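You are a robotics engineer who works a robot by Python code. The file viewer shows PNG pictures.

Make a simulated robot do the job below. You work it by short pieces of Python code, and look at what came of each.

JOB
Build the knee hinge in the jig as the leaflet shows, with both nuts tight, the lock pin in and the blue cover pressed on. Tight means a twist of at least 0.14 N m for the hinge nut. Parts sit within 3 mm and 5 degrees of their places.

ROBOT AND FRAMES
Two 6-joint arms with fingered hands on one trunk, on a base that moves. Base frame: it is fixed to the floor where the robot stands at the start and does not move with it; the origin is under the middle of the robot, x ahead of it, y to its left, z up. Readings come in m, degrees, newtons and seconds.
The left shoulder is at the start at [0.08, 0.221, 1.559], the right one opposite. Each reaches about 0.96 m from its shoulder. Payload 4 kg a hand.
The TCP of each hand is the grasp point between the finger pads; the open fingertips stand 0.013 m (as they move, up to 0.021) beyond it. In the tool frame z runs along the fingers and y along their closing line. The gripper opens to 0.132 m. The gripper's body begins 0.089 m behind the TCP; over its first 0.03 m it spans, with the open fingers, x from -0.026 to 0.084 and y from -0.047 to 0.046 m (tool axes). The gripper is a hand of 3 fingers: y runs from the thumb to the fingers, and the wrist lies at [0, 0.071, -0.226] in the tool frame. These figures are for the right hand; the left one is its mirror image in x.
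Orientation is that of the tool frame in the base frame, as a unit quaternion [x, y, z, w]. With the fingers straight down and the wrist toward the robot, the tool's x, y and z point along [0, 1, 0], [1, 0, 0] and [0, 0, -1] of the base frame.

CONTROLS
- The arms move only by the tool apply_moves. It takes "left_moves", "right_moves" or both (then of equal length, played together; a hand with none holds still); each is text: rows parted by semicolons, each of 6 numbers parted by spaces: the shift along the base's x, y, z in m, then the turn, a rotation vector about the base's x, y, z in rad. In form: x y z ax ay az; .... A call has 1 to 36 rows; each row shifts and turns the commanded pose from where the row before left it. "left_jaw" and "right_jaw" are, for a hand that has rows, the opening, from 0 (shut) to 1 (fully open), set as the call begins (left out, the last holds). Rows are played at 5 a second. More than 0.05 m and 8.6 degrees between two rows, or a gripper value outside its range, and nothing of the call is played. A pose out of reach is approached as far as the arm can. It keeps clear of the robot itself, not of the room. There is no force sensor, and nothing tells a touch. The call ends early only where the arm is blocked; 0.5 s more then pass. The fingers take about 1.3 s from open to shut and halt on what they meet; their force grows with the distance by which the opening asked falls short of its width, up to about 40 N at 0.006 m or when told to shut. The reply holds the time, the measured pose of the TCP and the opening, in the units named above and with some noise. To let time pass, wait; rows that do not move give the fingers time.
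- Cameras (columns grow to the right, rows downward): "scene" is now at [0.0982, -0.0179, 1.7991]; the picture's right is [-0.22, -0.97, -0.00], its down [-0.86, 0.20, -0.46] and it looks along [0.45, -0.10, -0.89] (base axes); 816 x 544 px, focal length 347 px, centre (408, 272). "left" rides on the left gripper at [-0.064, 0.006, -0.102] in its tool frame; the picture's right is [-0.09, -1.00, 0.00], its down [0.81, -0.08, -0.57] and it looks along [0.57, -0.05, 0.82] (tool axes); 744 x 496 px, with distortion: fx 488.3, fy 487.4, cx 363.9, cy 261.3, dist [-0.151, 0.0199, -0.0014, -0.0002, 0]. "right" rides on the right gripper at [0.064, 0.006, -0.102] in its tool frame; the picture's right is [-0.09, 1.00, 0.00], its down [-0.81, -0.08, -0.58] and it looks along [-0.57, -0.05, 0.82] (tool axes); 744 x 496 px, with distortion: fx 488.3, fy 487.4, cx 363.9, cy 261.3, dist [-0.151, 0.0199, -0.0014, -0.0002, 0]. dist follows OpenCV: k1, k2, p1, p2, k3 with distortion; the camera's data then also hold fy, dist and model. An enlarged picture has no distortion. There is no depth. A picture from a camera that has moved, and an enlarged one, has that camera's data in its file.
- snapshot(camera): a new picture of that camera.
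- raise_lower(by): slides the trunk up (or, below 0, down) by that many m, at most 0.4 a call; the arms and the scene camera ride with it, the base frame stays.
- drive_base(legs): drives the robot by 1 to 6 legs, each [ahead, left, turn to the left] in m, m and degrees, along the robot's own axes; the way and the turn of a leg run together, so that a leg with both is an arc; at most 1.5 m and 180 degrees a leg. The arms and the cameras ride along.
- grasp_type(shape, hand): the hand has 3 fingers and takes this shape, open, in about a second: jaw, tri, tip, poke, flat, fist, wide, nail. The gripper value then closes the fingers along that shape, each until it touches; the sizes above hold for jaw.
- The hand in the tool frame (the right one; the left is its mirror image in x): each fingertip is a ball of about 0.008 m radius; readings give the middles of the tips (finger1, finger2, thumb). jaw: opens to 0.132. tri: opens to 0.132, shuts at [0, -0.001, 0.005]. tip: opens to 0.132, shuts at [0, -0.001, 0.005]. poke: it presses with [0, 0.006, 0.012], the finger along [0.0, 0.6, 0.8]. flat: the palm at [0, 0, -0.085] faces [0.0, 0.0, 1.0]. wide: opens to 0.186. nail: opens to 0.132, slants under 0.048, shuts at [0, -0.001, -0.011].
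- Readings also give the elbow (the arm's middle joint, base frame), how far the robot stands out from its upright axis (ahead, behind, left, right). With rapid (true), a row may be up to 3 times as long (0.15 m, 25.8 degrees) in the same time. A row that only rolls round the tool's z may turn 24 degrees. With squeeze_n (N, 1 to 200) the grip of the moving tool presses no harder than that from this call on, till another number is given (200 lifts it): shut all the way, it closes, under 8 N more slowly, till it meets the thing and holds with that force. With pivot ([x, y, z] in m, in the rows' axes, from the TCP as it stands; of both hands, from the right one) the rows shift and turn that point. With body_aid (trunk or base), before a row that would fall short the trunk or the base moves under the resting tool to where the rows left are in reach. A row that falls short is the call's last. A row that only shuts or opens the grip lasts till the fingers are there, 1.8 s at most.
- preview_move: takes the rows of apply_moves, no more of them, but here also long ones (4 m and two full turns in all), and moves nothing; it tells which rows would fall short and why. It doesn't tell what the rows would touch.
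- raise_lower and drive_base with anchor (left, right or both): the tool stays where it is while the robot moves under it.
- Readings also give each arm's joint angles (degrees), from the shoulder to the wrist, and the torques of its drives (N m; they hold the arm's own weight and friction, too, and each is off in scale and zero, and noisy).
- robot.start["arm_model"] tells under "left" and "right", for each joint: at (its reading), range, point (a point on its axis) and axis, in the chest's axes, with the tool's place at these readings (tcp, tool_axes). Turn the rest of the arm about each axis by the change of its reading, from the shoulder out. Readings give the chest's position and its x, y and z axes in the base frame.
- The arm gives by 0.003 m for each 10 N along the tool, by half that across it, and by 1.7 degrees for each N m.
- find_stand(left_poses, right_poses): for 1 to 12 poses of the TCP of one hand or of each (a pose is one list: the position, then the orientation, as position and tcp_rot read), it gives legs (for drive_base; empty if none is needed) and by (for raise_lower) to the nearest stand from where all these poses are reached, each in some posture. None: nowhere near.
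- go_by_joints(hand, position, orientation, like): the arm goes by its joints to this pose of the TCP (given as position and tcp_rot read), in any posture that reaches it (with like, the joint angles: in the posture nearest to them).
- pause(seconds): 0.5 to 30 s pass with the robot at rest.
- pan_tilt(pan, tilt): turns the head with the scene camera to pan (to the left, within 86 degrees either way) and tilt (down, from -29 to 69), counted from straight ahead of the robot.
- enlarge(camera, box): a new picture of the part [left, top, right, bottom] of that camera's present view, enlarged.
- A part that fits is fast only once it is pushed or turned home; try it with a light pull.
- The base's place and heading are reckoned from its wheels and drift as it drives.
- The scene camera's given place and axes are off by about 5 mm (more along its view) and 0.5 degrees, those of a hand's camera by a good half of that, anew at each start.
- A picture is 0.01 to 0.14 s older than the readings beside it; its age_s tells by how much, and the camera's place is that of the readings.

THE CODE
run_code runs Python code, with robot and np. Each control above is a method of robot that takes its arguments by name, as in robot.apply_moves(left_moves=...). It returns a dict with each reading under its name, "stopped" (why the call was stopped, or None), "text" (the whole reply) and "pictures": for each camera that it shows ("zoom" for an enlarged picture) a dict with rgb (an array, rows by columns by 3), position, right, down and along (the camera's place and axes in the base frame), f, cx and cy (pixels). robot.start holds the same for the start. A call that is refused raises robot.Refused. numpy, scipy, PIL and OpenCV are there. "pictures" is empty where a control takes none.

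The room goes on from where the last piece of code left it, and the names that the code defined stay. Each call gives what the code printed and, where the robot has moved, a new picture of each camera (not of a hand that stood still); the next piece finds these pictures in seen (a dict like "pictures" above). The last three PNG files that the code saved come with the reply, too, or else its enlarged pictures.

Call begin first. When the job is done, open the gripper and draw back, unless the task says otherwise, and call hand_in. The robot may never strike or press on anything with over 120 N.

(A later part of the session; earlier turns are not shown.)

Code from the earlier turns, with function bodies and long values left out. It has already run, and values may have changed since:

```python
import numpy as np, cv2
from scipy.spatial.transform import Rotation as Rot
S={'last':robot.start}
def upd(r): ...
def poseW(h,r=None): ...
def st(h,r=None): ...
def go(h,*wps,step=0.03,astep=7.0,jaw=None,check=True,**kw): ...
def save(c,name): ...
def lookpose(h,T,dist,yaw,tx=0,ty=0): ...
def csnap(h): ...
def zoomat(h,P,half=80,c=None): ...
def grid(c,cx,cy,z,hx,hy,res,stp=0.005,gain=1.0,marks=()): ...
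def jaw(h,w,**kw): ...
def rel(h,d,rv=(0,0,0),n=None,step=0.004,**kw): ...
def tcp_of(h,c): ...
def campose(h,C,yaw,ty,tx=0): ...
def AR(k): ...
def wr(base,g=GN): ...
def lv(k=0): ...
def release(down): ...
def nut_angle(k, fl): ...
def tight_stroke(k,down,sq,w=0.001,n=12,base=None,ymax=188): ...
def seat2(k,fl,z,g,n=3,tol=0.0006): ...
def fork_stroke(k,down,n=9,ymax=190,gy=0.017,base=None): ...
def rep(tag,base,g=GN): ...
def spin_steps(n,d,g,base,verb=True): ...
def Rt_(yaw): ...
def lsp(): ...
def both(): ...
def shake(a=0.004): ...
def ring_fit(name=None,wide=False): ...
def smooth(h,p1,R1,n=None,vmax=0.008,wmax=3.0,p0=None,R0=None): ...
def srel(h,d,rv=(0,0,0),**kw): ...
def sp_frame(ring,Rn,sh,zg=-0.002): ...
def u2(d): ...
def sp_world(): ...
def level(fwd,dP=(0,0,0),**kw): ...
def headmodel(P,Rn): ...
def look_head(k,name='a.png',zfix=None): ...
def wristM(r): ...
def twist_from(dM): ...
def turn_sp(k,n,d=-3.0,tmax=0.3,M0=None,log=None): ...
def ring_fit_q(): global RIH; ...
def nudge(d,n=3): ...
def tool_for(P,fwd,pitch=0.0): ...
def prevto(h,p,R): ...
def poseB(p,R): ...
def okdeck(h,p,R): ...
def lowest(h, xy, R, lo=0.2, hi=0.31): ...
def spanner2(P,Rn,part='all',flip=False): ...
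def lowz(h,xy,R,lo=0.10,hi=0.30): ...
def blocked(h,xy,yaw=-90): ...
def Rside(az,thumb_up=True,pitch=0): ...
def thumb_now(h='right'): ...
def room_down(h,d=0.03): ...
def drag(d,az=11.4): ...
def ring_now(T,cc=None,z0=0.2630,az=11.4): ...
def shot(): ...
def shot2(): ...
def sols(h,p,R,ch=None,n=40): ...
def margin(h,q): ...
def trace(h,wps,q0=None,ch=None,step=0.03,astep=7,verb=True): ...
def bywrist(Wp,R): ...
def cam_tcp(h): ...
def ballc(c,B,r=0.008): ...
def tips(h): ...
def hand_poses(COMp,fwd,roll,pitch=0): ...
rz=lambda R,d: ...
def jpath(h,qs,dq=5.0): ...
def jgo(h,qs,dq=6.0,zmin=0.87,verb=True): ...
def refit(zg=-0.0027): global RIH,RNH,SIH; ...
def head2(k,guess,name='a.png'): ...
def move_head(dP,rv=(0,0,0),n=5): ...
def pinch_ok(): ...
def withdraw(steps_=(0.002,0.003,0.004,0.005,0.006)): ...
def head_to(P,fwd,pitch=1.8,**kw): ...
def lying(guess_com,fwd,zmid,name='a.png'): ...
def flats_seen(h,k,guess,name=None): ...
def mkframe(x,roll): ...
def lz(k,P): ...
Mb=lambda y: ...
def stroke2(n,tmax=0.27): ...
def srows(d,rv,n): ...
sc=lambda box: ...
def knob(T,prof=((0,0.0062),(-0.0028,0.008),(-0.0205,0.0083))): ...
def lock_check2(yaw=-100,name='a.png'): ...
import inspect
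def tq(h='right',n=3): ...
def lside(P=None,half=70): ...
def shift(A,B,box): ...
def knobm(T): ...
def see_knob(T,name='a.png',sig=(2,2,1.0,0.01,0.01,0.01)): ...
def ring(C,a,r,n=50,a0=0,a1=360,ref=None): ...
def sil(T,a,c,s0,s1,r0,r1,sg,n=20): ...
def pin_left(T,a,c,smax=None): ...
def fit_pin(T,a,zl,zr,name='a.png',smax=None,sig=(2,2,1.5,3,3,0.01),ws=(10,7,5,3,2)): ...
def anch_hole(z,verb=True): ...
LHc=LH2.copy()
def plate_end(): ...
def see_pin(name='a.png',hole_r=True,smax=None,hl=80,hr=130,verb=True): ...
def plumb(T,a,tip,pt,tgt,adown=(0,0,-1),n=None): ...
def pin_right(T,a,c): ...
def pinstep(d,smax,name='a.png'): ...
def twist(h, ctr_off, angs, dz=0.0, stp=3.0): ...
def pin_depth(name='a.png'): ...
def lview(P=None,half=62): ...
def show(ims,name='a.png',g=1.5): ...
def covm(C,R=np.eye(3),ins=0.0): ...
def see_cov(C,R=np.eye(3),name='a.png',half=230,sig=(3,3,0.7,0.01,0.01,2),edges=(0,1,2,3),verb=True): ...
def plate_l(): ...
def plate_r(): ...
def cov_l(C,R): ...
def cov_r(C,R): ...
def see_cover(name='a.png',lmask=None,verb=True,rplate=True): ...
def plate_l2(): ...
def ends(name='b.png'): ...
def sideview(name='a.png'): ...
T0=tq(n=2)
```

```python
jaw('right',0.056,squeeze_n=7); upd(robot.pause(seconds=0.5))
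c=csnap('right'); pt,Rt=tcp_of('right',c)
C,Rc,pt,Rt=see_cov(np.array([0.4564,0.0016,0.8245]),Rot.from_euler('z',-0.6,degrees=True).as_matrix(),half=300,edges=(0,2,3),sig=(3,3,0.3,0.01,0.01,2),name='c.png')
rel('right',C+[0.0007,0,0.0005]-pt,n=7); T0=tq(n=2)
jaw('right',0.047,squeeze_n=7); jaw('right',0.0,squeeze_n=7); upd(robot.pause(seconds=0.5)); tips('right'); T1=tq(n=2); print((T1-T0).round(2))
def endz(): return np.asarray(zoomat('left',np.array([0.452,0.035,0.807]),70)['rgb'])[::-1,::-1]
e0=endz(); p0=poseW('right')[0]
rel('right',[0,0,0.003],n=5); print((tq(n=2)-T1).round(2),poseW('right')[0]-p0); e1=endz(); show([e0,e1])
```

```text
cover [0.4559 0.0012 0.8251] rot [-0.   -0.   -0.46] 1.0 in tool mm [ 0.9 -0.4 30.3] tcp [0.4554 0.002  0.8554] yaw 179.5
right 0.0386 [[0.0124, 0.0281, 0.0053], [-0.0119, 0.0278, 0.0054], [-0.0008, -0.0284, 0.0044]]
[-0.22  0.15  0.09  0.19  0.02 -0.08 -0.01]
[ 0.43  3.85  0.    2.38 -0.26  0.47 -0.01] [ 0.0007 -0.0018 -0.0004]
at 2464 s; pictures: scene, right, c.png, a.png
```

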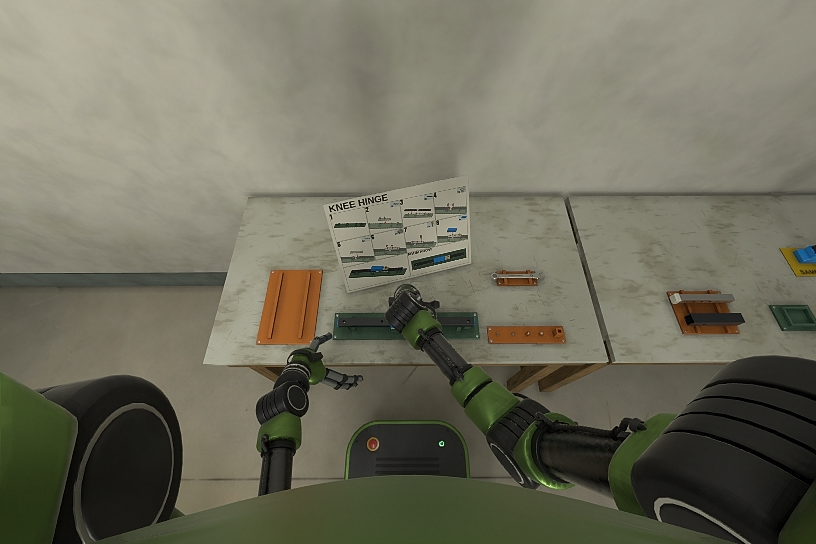

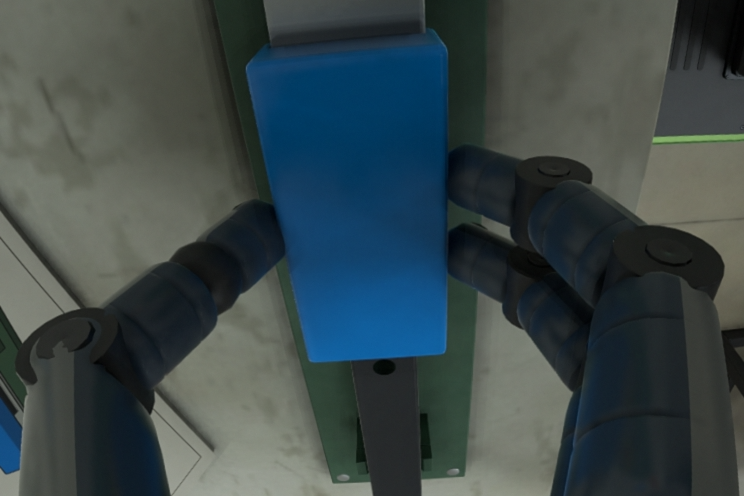

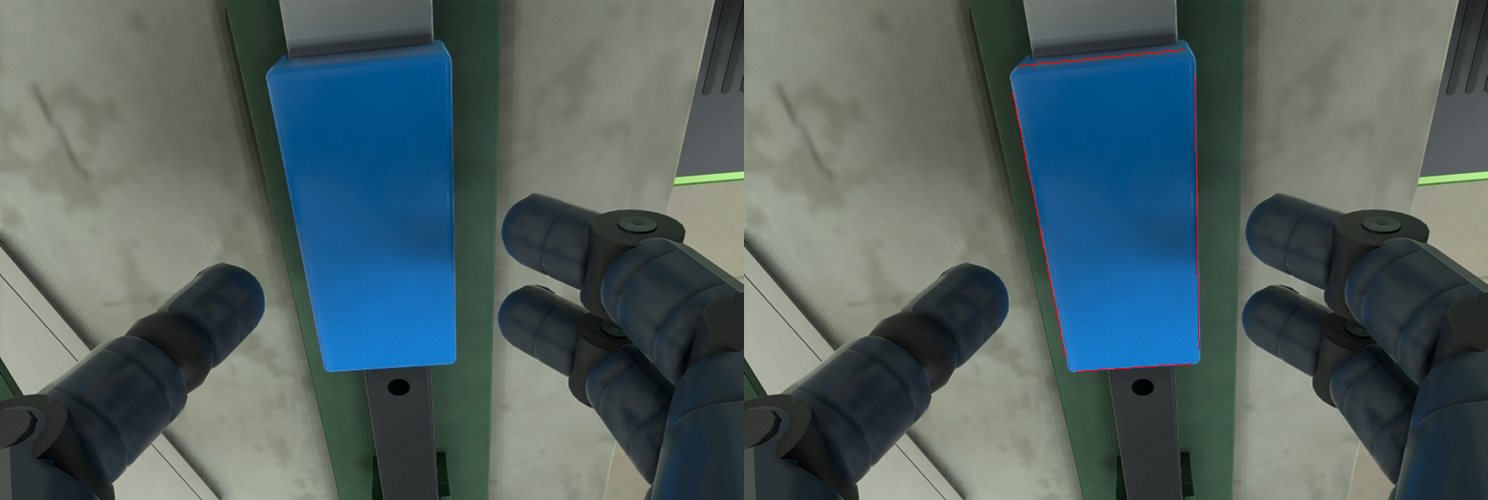

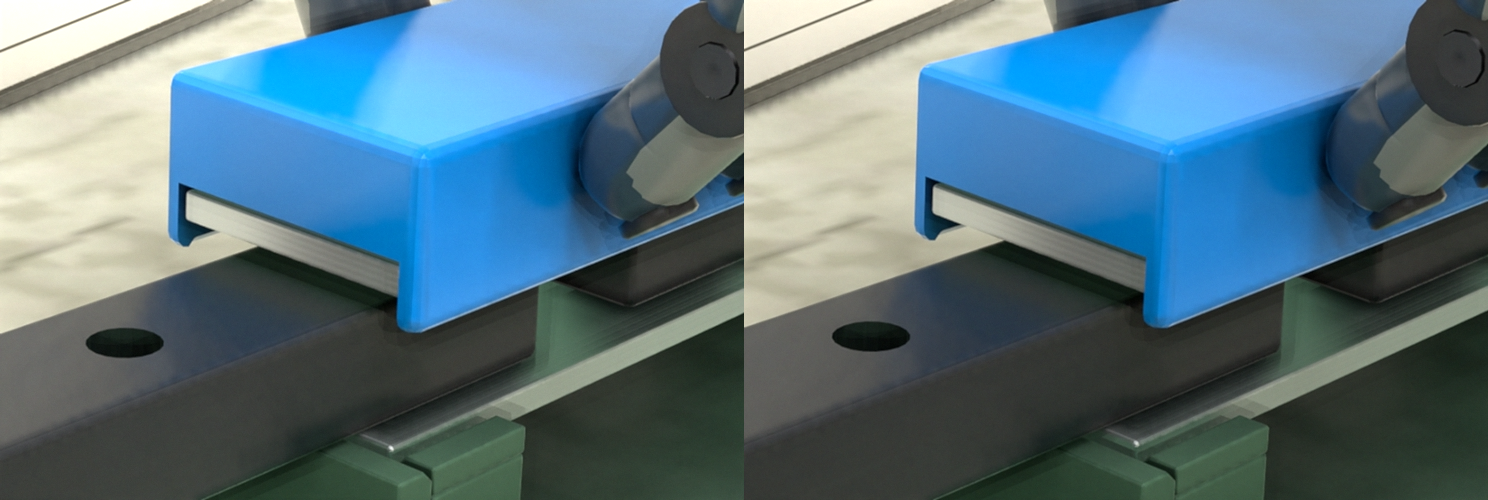

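```python
rel('right',[0,0,-0.0036],n=5); print((tq(n=2)-T1).round(2))
jaw('right',0.06); upd(robot.pause(seconds=0.5)); tips('right')
rel('right',[0,0,0.05],n=7); upd(robot.pause(seconds=0.5)); e2=endz(); show([e0,e2],'b.png')
P_,R_=campose('right',np.array([0.4564,-0.03,1.06]),-180,30); print(P_)
go('right',(np.array([0.456,-0.01,0.93]),180)); st('right')
zl=zoomat('left',np.array([0.45,-0.02,0.805]),130); show([np.asarray(zl['rgb'])[::-1,::-1],np.asarray(zoomat('left',LHc+[0,0,0.0],62)['rgb'])[::-1,::-1]])
```

```text
[ 0.7  -0.51 -0.01 -0.46 -0.26  0.02 -0.06]
right 0.0599 [[0.0112, 0.0368, 0.0055], [-0.0111, 0.0376, 0.005], [-0.0004, -0.0379, 0.005]]
[ 0.4643 -0.0248  0.9381]
right p [ 0.4551 -0.0113  0.9298] yaw 179.6 z [ 0.002  0.003 -1.   ] w 0.0599 q [-34.7, -2.0, 0.0, 97.9, -24.3, -63.3, -140.2] t 2470.8
at 2471 s; pictures: scene, right, b.png, a.png
```

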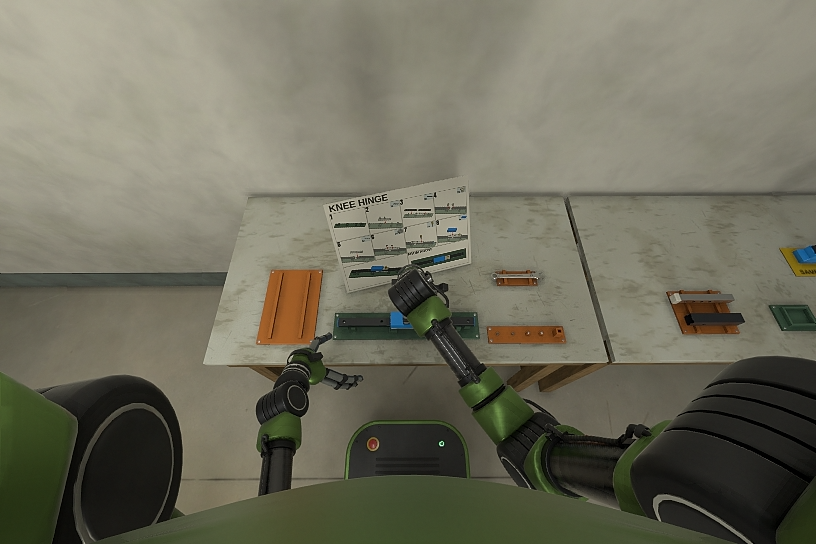

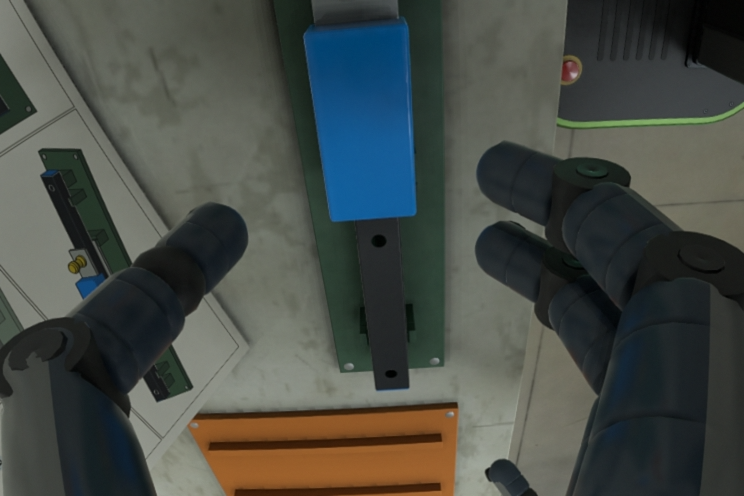

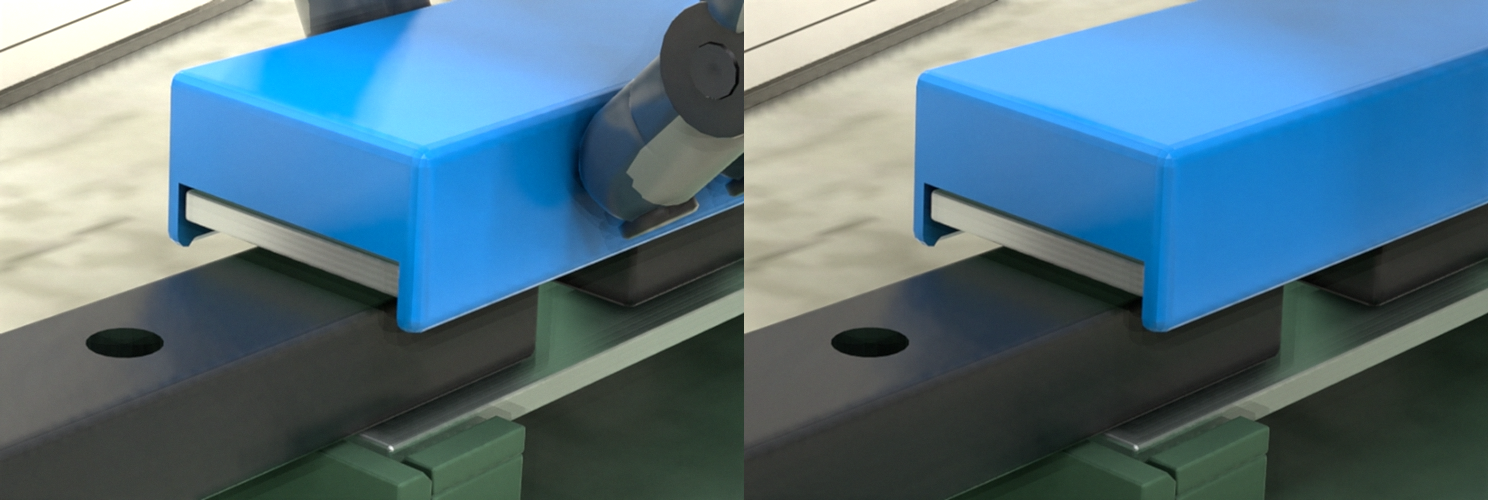

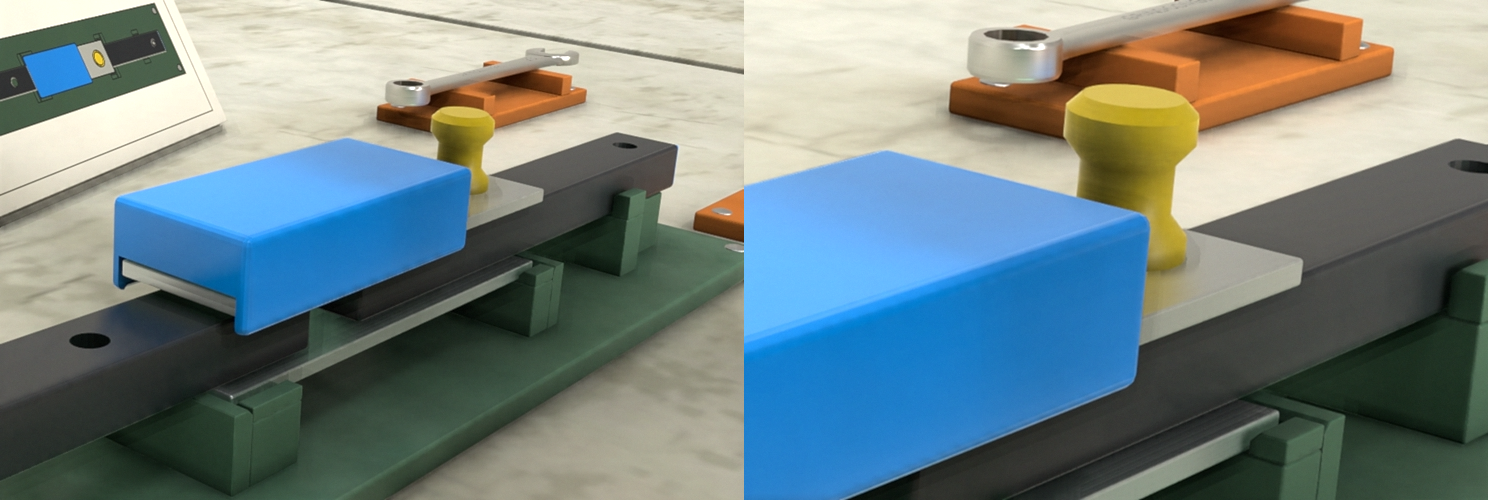

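```python
jaw('right',0.034,squeeze_n=8)
go('right',(np.array([0.4595,-0.0704,0.875]),180))
Tk,pt,Rt=see_knob(np.array([0.4558,-0.0703,0.8345]),'b.png',sig=(2,2,1.0,1.5,1.5,0.01))
rel('right',Tk+[0,0,0.013]-Rt@np.array([0,0.0025,0])-pt,n=7)
Tk,pt,Rt=see_knob(Tk,'a.png',sig=(2,2,1.0,1.5,1.5,0.01))
```

```text
knob top [ 0.4561 -0.0706  0.832 ] {'n': 98, 'inl': 0.95, 'sd': array([0.04, 0.21, 0.5 , 0.64, 0.69, 0.01])} in tool mm [ 1.2  4.7 42.1] tcp cam [ 0.4608 -0.0692  0.8741] read [ 0.4601 -0.0684  0.8744]
knob top [ 0.456  -0.0696  0.8325] {'n': 98, 'inl': 0.98, 'sd': array([0.03, 0.18, 0.34, 0.49, 0.52, 0.01])} in tool mm [-0.4  2.2 14.3] tcp cam [ 0.4583 -0.0699  0.8468] read [ 0.4587 -0.0709  0.8462]
at 2476 s; pictures: scene, right, b.png, a.png
```

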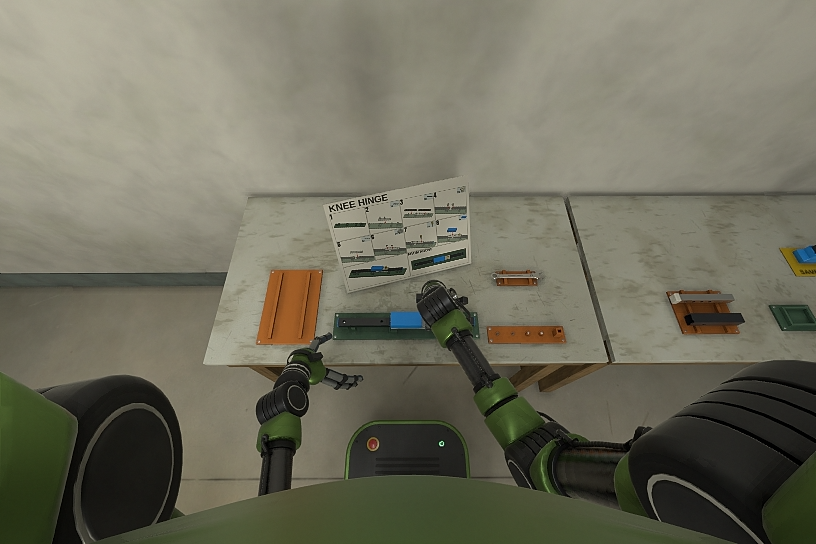

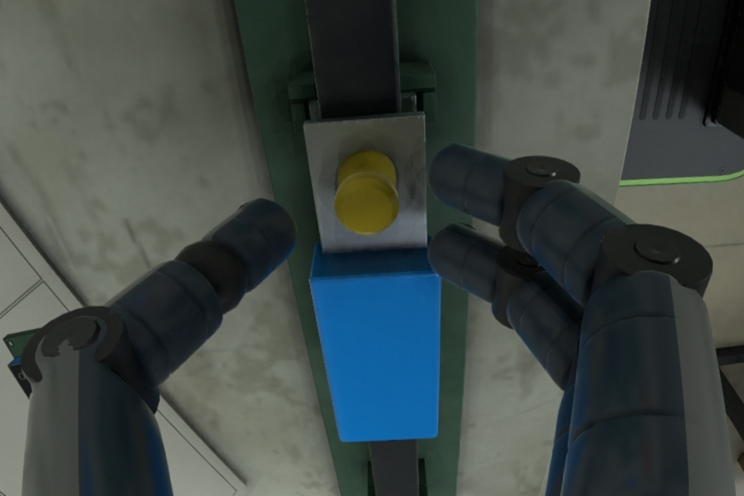

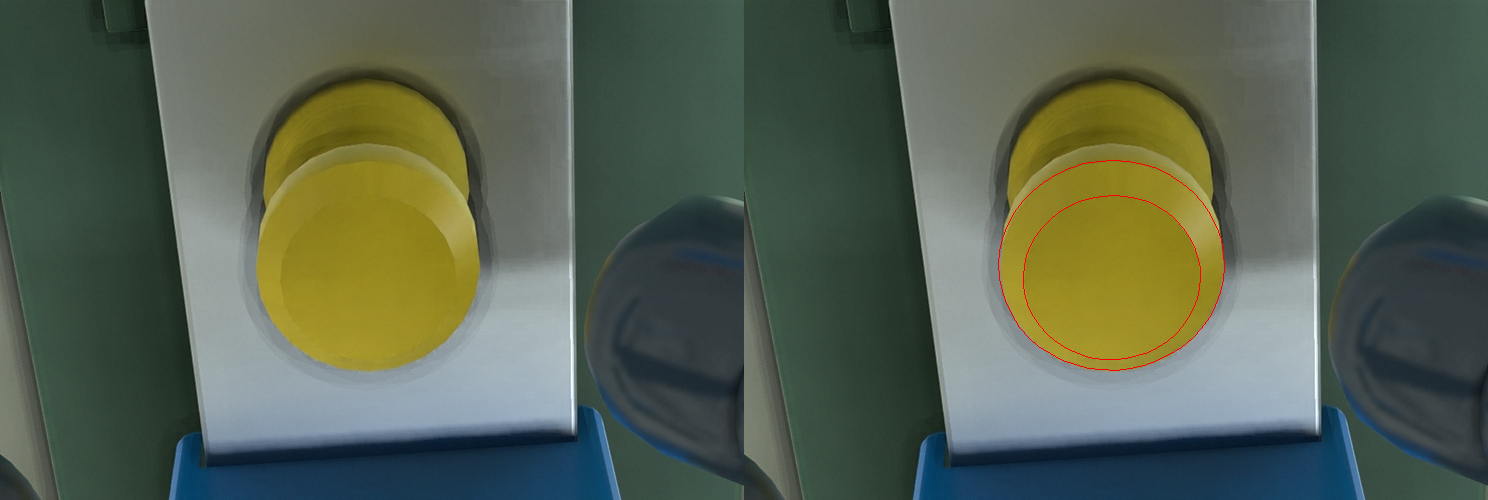

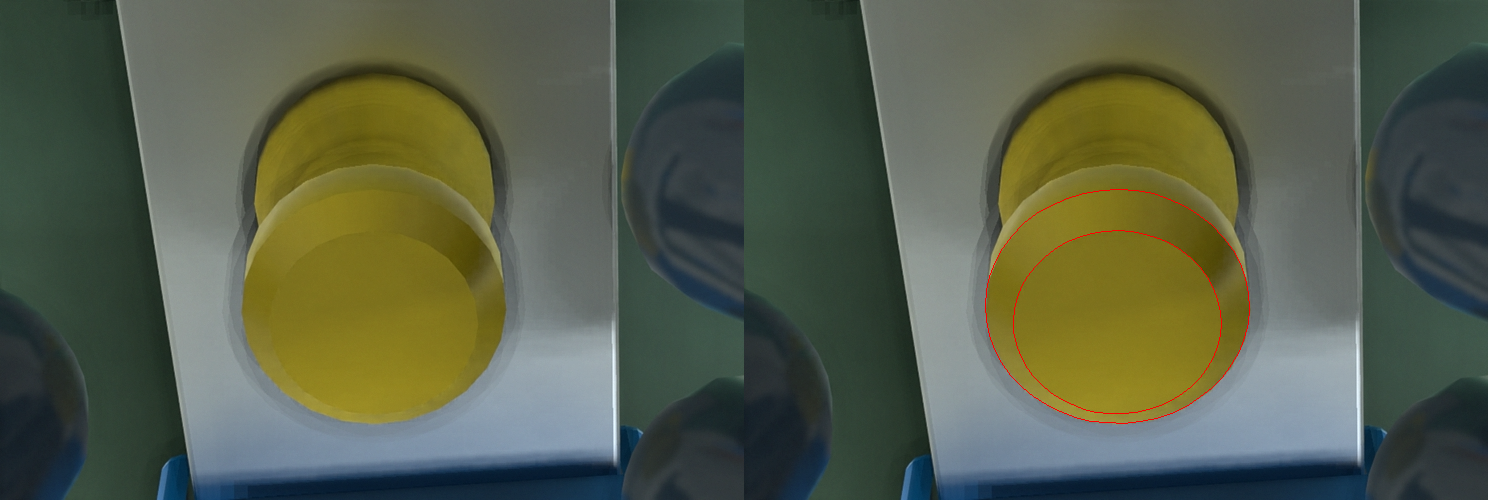

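```python
rel('right',Rt@np.array([-0.0003,0,0.0176]),n=6); T0=tq(n=2)
def pinz():
    return np.asarray(zoomat('left',LHc+[-0.005,-0.005,0.0],62)['rgb'])[::-1,::-1]
def pinr(): 
    p,R=poseW('right'); return np.asarray(zoomat('right',LHc+[0,-0.008,0.006],110)['rgb'])
a0=pinz()
jaw('right',0.012,squeeze_n=8); jaw('right',0.005,squeeze_n=8); upd(robot.pause(seconds=0.5)); tips('right'); print((tq(n=2)-T0).round(2)); a1=pinz(); r1=pinr()
for i in range(2):
    rel('right',[0,0,0.0012],n=3); print((tq(n=2)-T0).round(2),poseW('right')[0]); tips('right')
a2=pinz(); r2=pinr(); show([a1,a2],'a.png'); show([r1,r2],'b.png')
```

```text
right 0.0107 [[0.0124, 0.0104, 0.0049], [-0.0122, 0.0121, 0.0032], [0.0003, -0.0112, 0.0029]]
[-0.23  0.12  0.21  0.14  0.12 -0.02 -0.01]
[-1.21  1.29  0.04  0.79  0.37  0.34  0.17] [ 0.4581 -0.0703  0.8284]
right 0.0077 [[0.0114, 0.0095, 0.0042], [-0.0123, 0.0102, 0.0044], [-0.0004, -0.0106, 0.0029]]
[-0.31  0.86  0.17  0.67  0.04  0.24  0.08] [ 0.4583 -0.07    0.8302]
right 0.0052 [[0.0122, 0.0089, 0.0053], [-0.0122, 0.0112, 0.0047], [-0.0005, -0.0113, 0.0047]]
at 2487 s; pictures: scene, right, a.png, b.png
```

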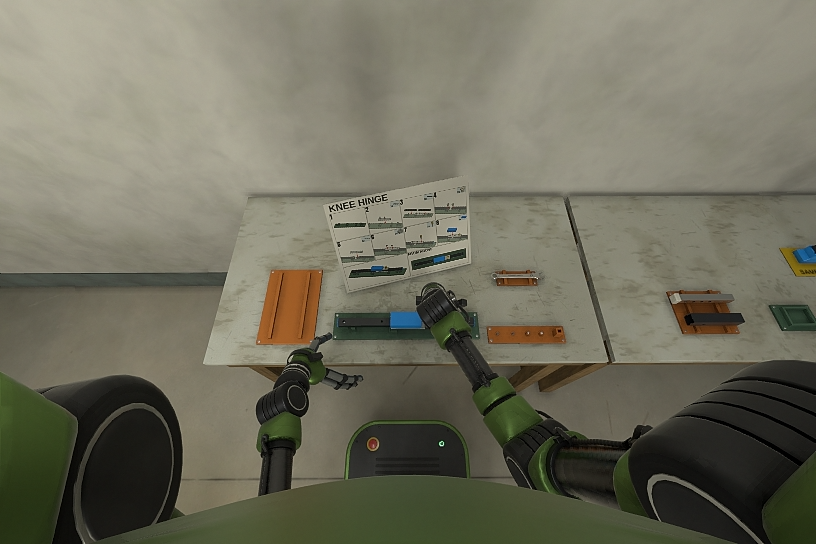

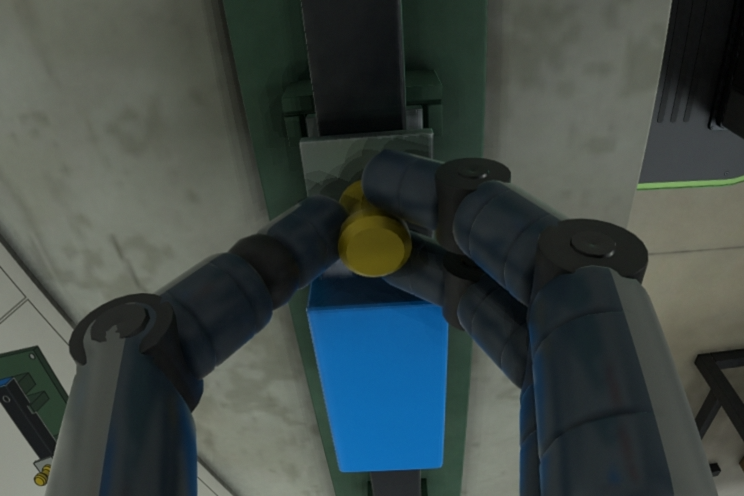

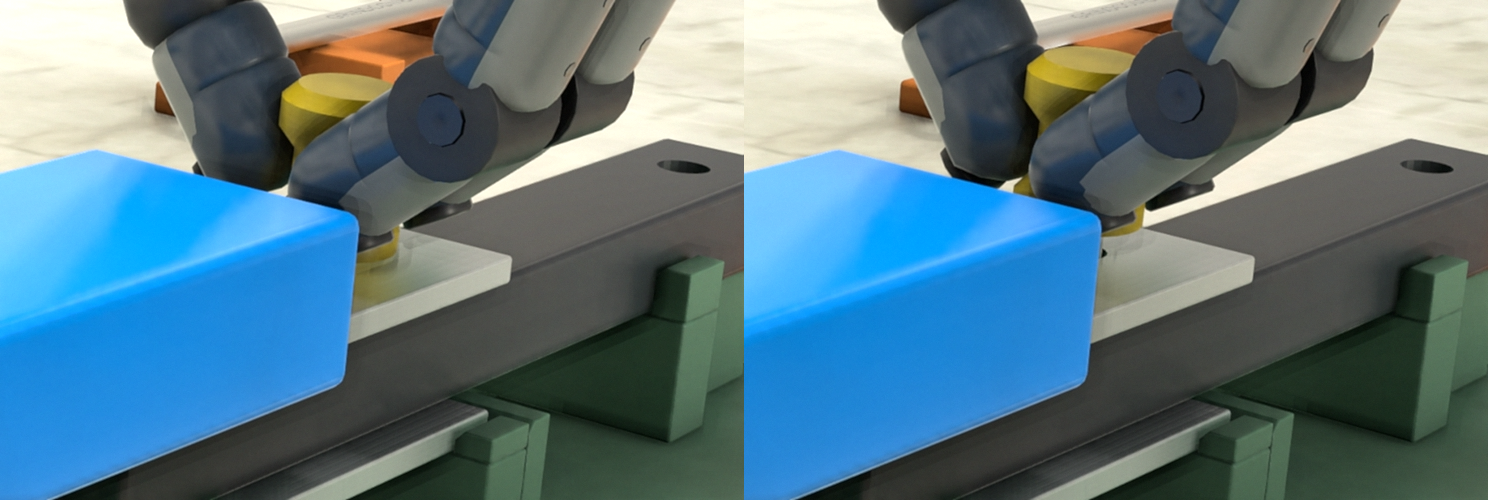

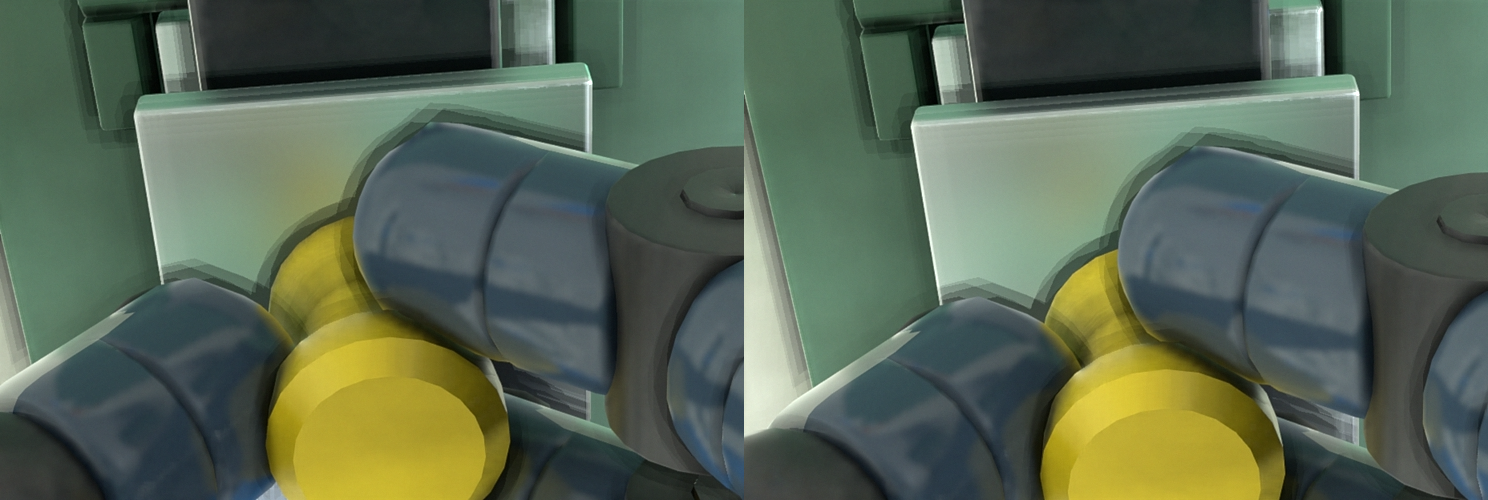

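```python
jaw('right',0.034); upd(robot.pause(seconds=0.5)); tips('right')
rel('right',[0,0,0.028],n=5)
Tk,pt,Rt=see_knob(np.array([0.456,-0.0698,0.836]),'b.png',sig=(2,2,2.5,1.5,1.5,0.01)); a3=pinz(); show([a0,a3],'a.png')
```

```text
right 0.034 [[0.0119, 0.0254, 0.0045], [-0.0111, 0.0253, 0.0053], [-0.0003, -0.0264, 0.0039]]
knob top [ 0.456  -0.0693  0.833 ] {'n': 97, 'inl': 0.96, 'sd': array([0.03, 0.21, 0.43, 0.57, 0.57, 0.01])} in tool mm [-0.5  3.3 26.2] tcp cam [ 0.4593 -0.0696  0.8592] read [ 0.4594 -0.0707  0.8573]
at 2491 s; pictures: scene, right, b.png, a.png
```

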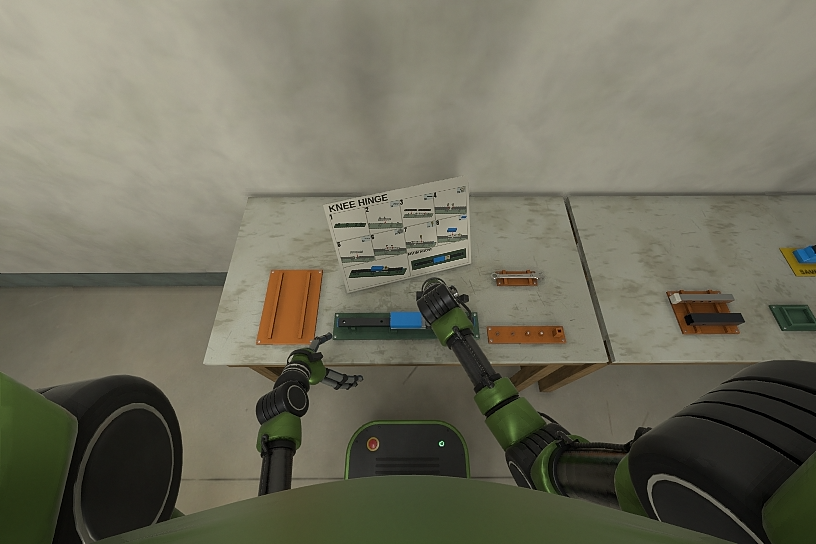

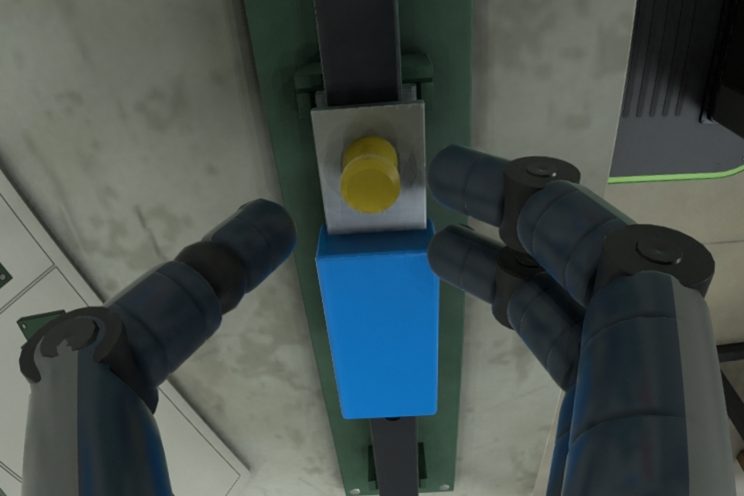

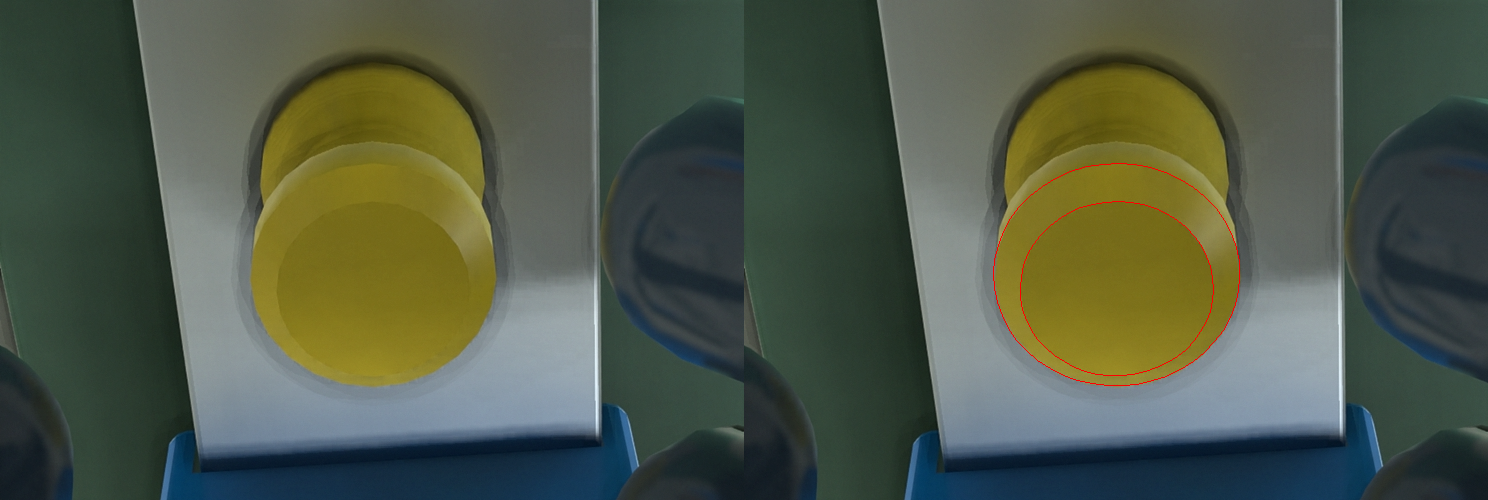

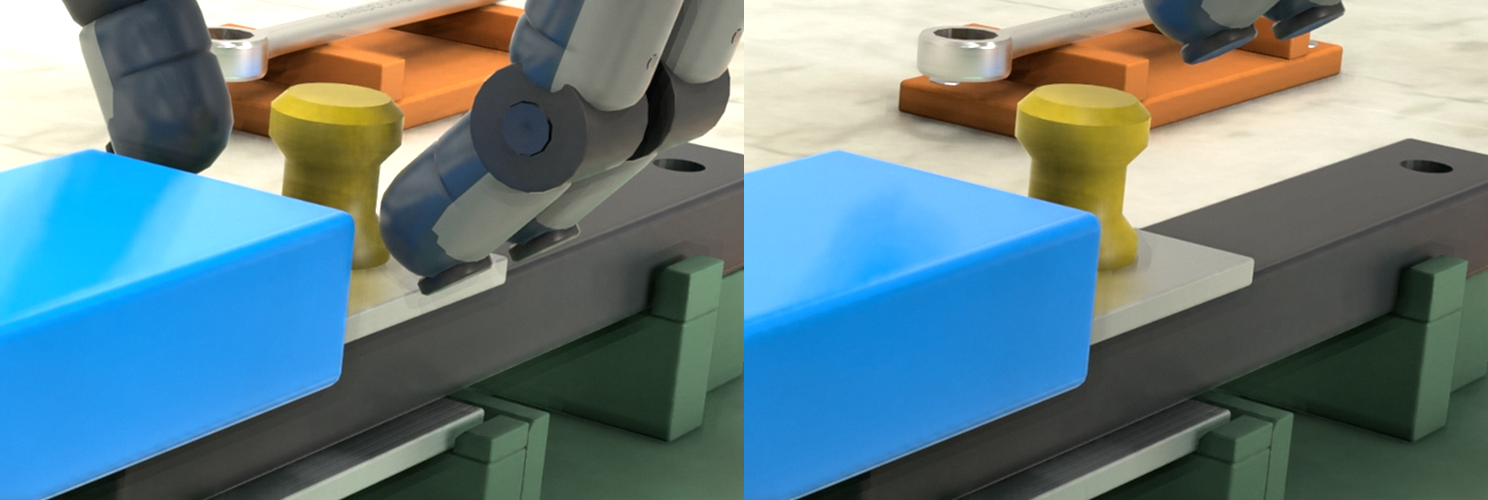

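```python
jaw('right',0.03,squeeze_n=40); upd(robot.pause(seconds=0.5)); tp=np.array(S['last']['right_fingertips']); print(tp)
Tk,pt,Rt=see_knob(Tk,'c.png',sig=(2,2,1.0,1.5,1.5,0.01))
rel('right',Tk+[0,0,0.021]-Rt@np.array([0,tp[2,1]-0.002,0])-pt,n=8); T0=tq(n=2); a4=pinz()
for i in range(3):
    rel('right',[0,0,-0.002],n=3); dT=tq(n=1)-T0; print(dT.round(2),poseW('right')[0])
    if dT[1]<-1.5: break
show([a4,pinz()]); tips('right')
```

```text
[[ 0.0114  0.0234  0.0053]
 [-0.0115  0.0238  0.0051]
 [ 0.0002 -0.0245  0.0032]]
knob top [ 0.456  -0.0692  0.8329] {'n': 98, 'inl': 0.93, 'sd': array([0.03, 0.19, 0.4 , 0.55, 0.58, 0.01])} in tool mm [-0.5  3.3 26.4] tcp cam [ 0.4593 -0.0696  0.8593] read [ 0.4594 -0.0707  0.8574]
[-0.04  0.11  0.02 -0.25 -0.02  0.02  0.  ] [ 0.428  -0.0705  0.8501]
[-0.22  0.35  0.07 -0.38 -0.02  0.06  0.02] [ 0.4289 -0.0706  0.8494]
[-0.4  -0.35 -0.1  -1.42  0.08 -0.06  0.01] [ 0.4281 -0.0707  0.8478]
right 0.03 [[0.0114, 0.0234, 0.0053], [-0.0115, 0.0238, 0.0051], [0.0002, -0.0245, 0.0032]]
at 2500 s; pictures: scene, right, c.png, a.png
```

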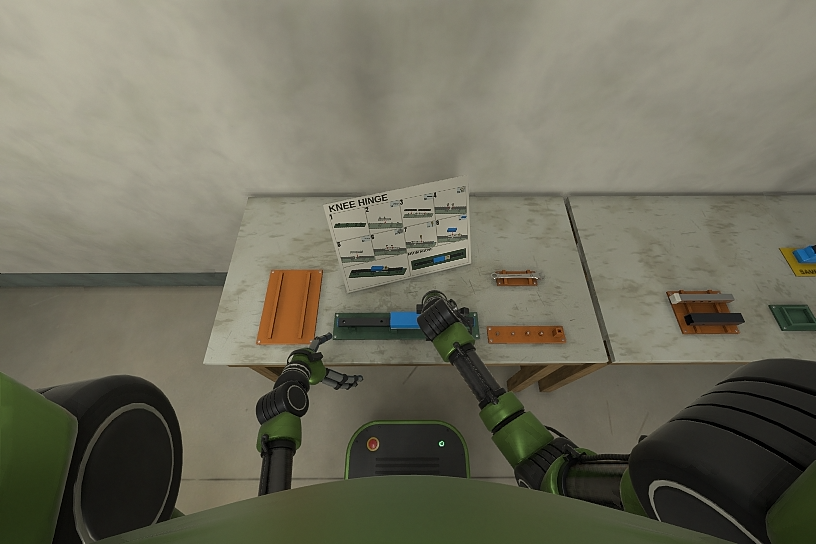

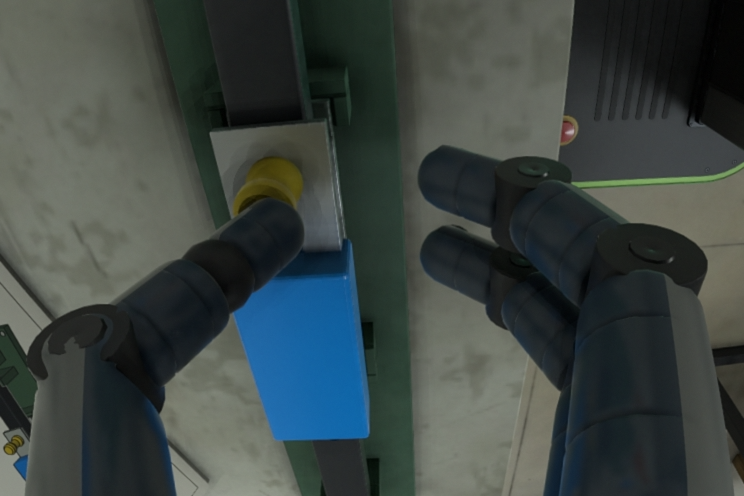

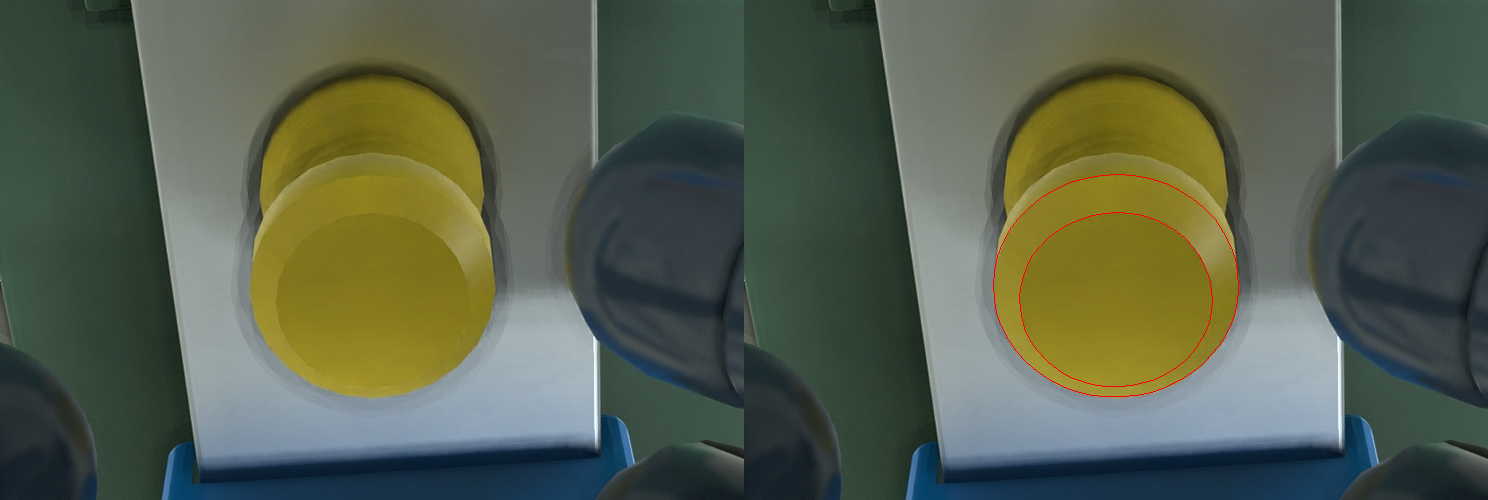

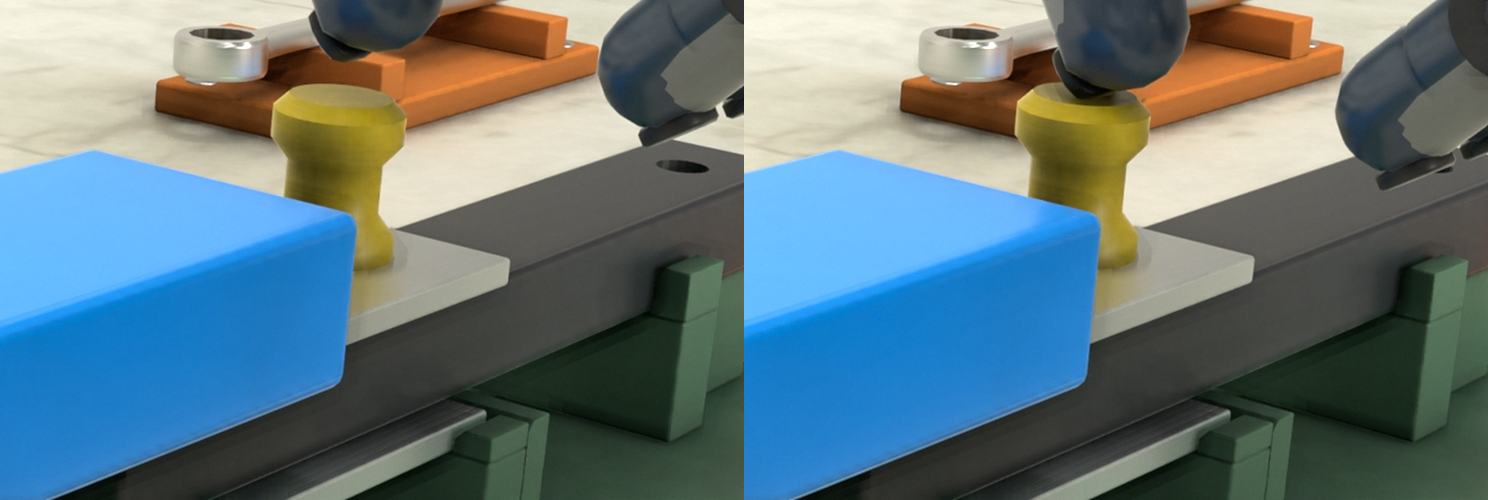

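```python
for i in range(7):
    rel('right',[0,0,-0.002],n=3); dT=tq(n=1)-T0; print(dT.round(2),poseW('right')[0])
    if dT[3]<-9.5: break
a5=pinz(); tips('right')
rel('right',[0,0,0.014],n=5); rel('right',[0,0,0.03],n=4); upd(robot.pause(seconds=0.5)); a6=pinz(); show([a5,a6])
```

```text
[-0.69 -2.18  0.08 -2.37  0.34 -0.14  0.03] [ 0.4283 -0.0704  0.8454]
[-0.94 -2.9   0.21 -3.24  0.56 -0.24  0.09] [ 0.4287 -0.0702  0.8451]
[-0.93 -4.72  0.14 -5.07  0.87 -0.3   0.16] [ 0.4295 -0.0705  0.8454]
[-1.35 -5.43 -0.02 -7.48  1.15 -0.26  0.27] [ 0.4295 -0.0704  0.8454]
[-1.75 -6.51  0.06 -8.34  1.33 -0.32  0.29] [ 0.4292 -0.0705  0.8453]
[ -1.63  -7.82  -0.07 -10.68   1.62  -0.42   0.35] [ 0.4294 -0.0711  0.8454]
right 0.0306 [[0.0114, 0.0234, 0.0053], [-0.0115, 0.0238, 0.0051], [-0.0003, -0.023, 0.0036]]
at 2512 s; pictures: scene, right, a.png
```

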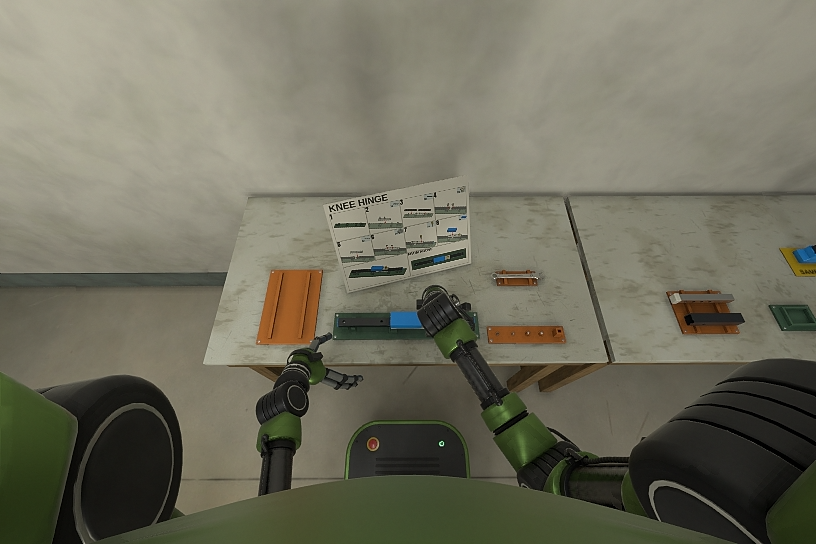

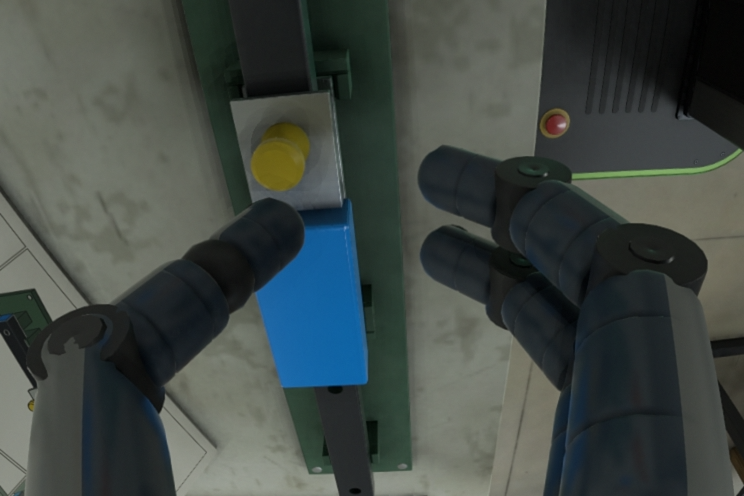

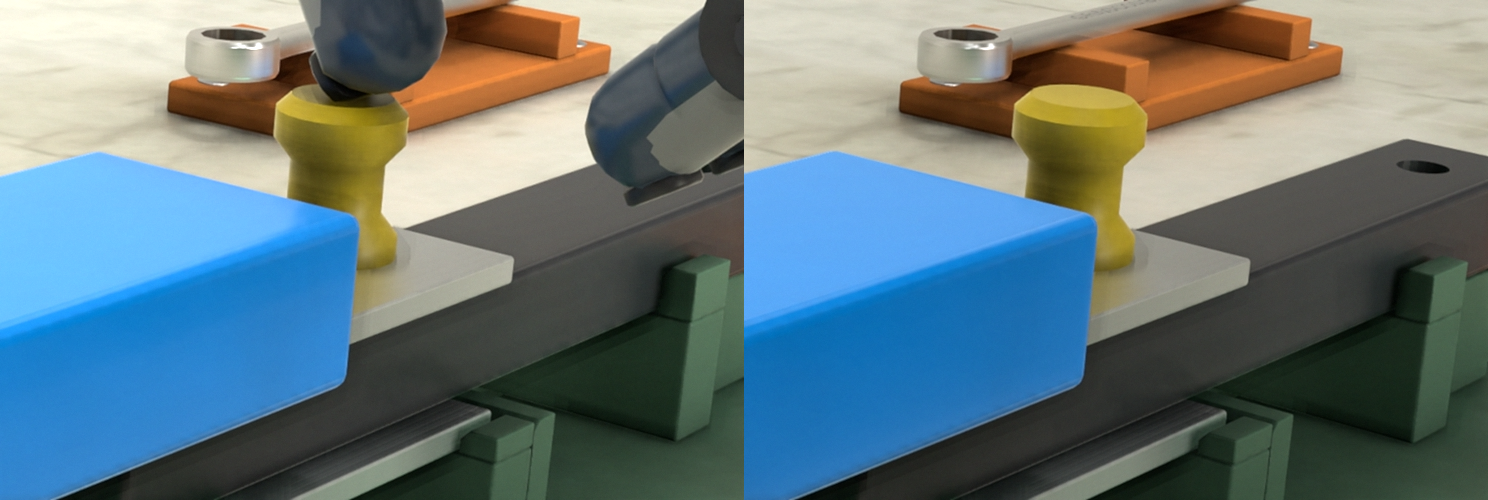

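```python
jaw('right',0.125)
P_,R_=lookpose('right',np.array([0.4564,-0.005,0.80]),0.36,90,0,20); print(P_)
go('right',(np.array([0.43,-0.07,0.96]),150),(np.array([P_[0],-0.03,P_[2]]),110),(P_,R_)); st('right')
upd(robot.pause(seconds=0.5)); c=csnap('right')
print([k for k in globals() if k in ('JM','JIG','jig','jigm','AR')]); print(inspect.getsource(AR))
im=grid(c,0.4564,0.0016,0.8065,0.05,0.225,0.0003,stp=0.02,gain=1.5); save(im,'a.png')
```

```text
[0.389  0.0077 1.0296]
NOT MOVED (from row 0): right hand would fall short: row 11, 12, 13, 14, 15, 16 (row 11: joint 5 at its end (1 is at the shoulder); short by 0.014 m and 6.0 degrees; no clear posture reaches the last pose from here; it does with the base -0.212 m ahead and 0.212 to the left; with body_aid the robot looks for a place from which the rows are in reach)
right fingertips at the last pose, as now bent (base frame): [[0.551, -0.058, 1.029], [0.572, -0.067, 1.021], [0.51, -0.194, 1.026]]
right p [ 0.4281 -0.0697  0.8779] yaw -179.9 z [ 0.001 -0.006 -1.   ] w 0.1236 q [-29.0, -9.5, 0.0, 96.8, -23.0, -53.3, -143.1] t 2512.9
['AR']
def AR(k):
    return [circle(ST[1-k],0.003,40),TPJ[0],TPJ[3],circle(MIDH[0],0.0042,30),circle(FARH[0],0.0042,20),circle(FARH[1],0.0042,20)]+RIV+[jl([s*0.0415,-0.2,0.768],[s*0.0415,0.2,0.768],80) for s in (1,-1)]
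at 2513 s; pictures: scene, right, a.png
```

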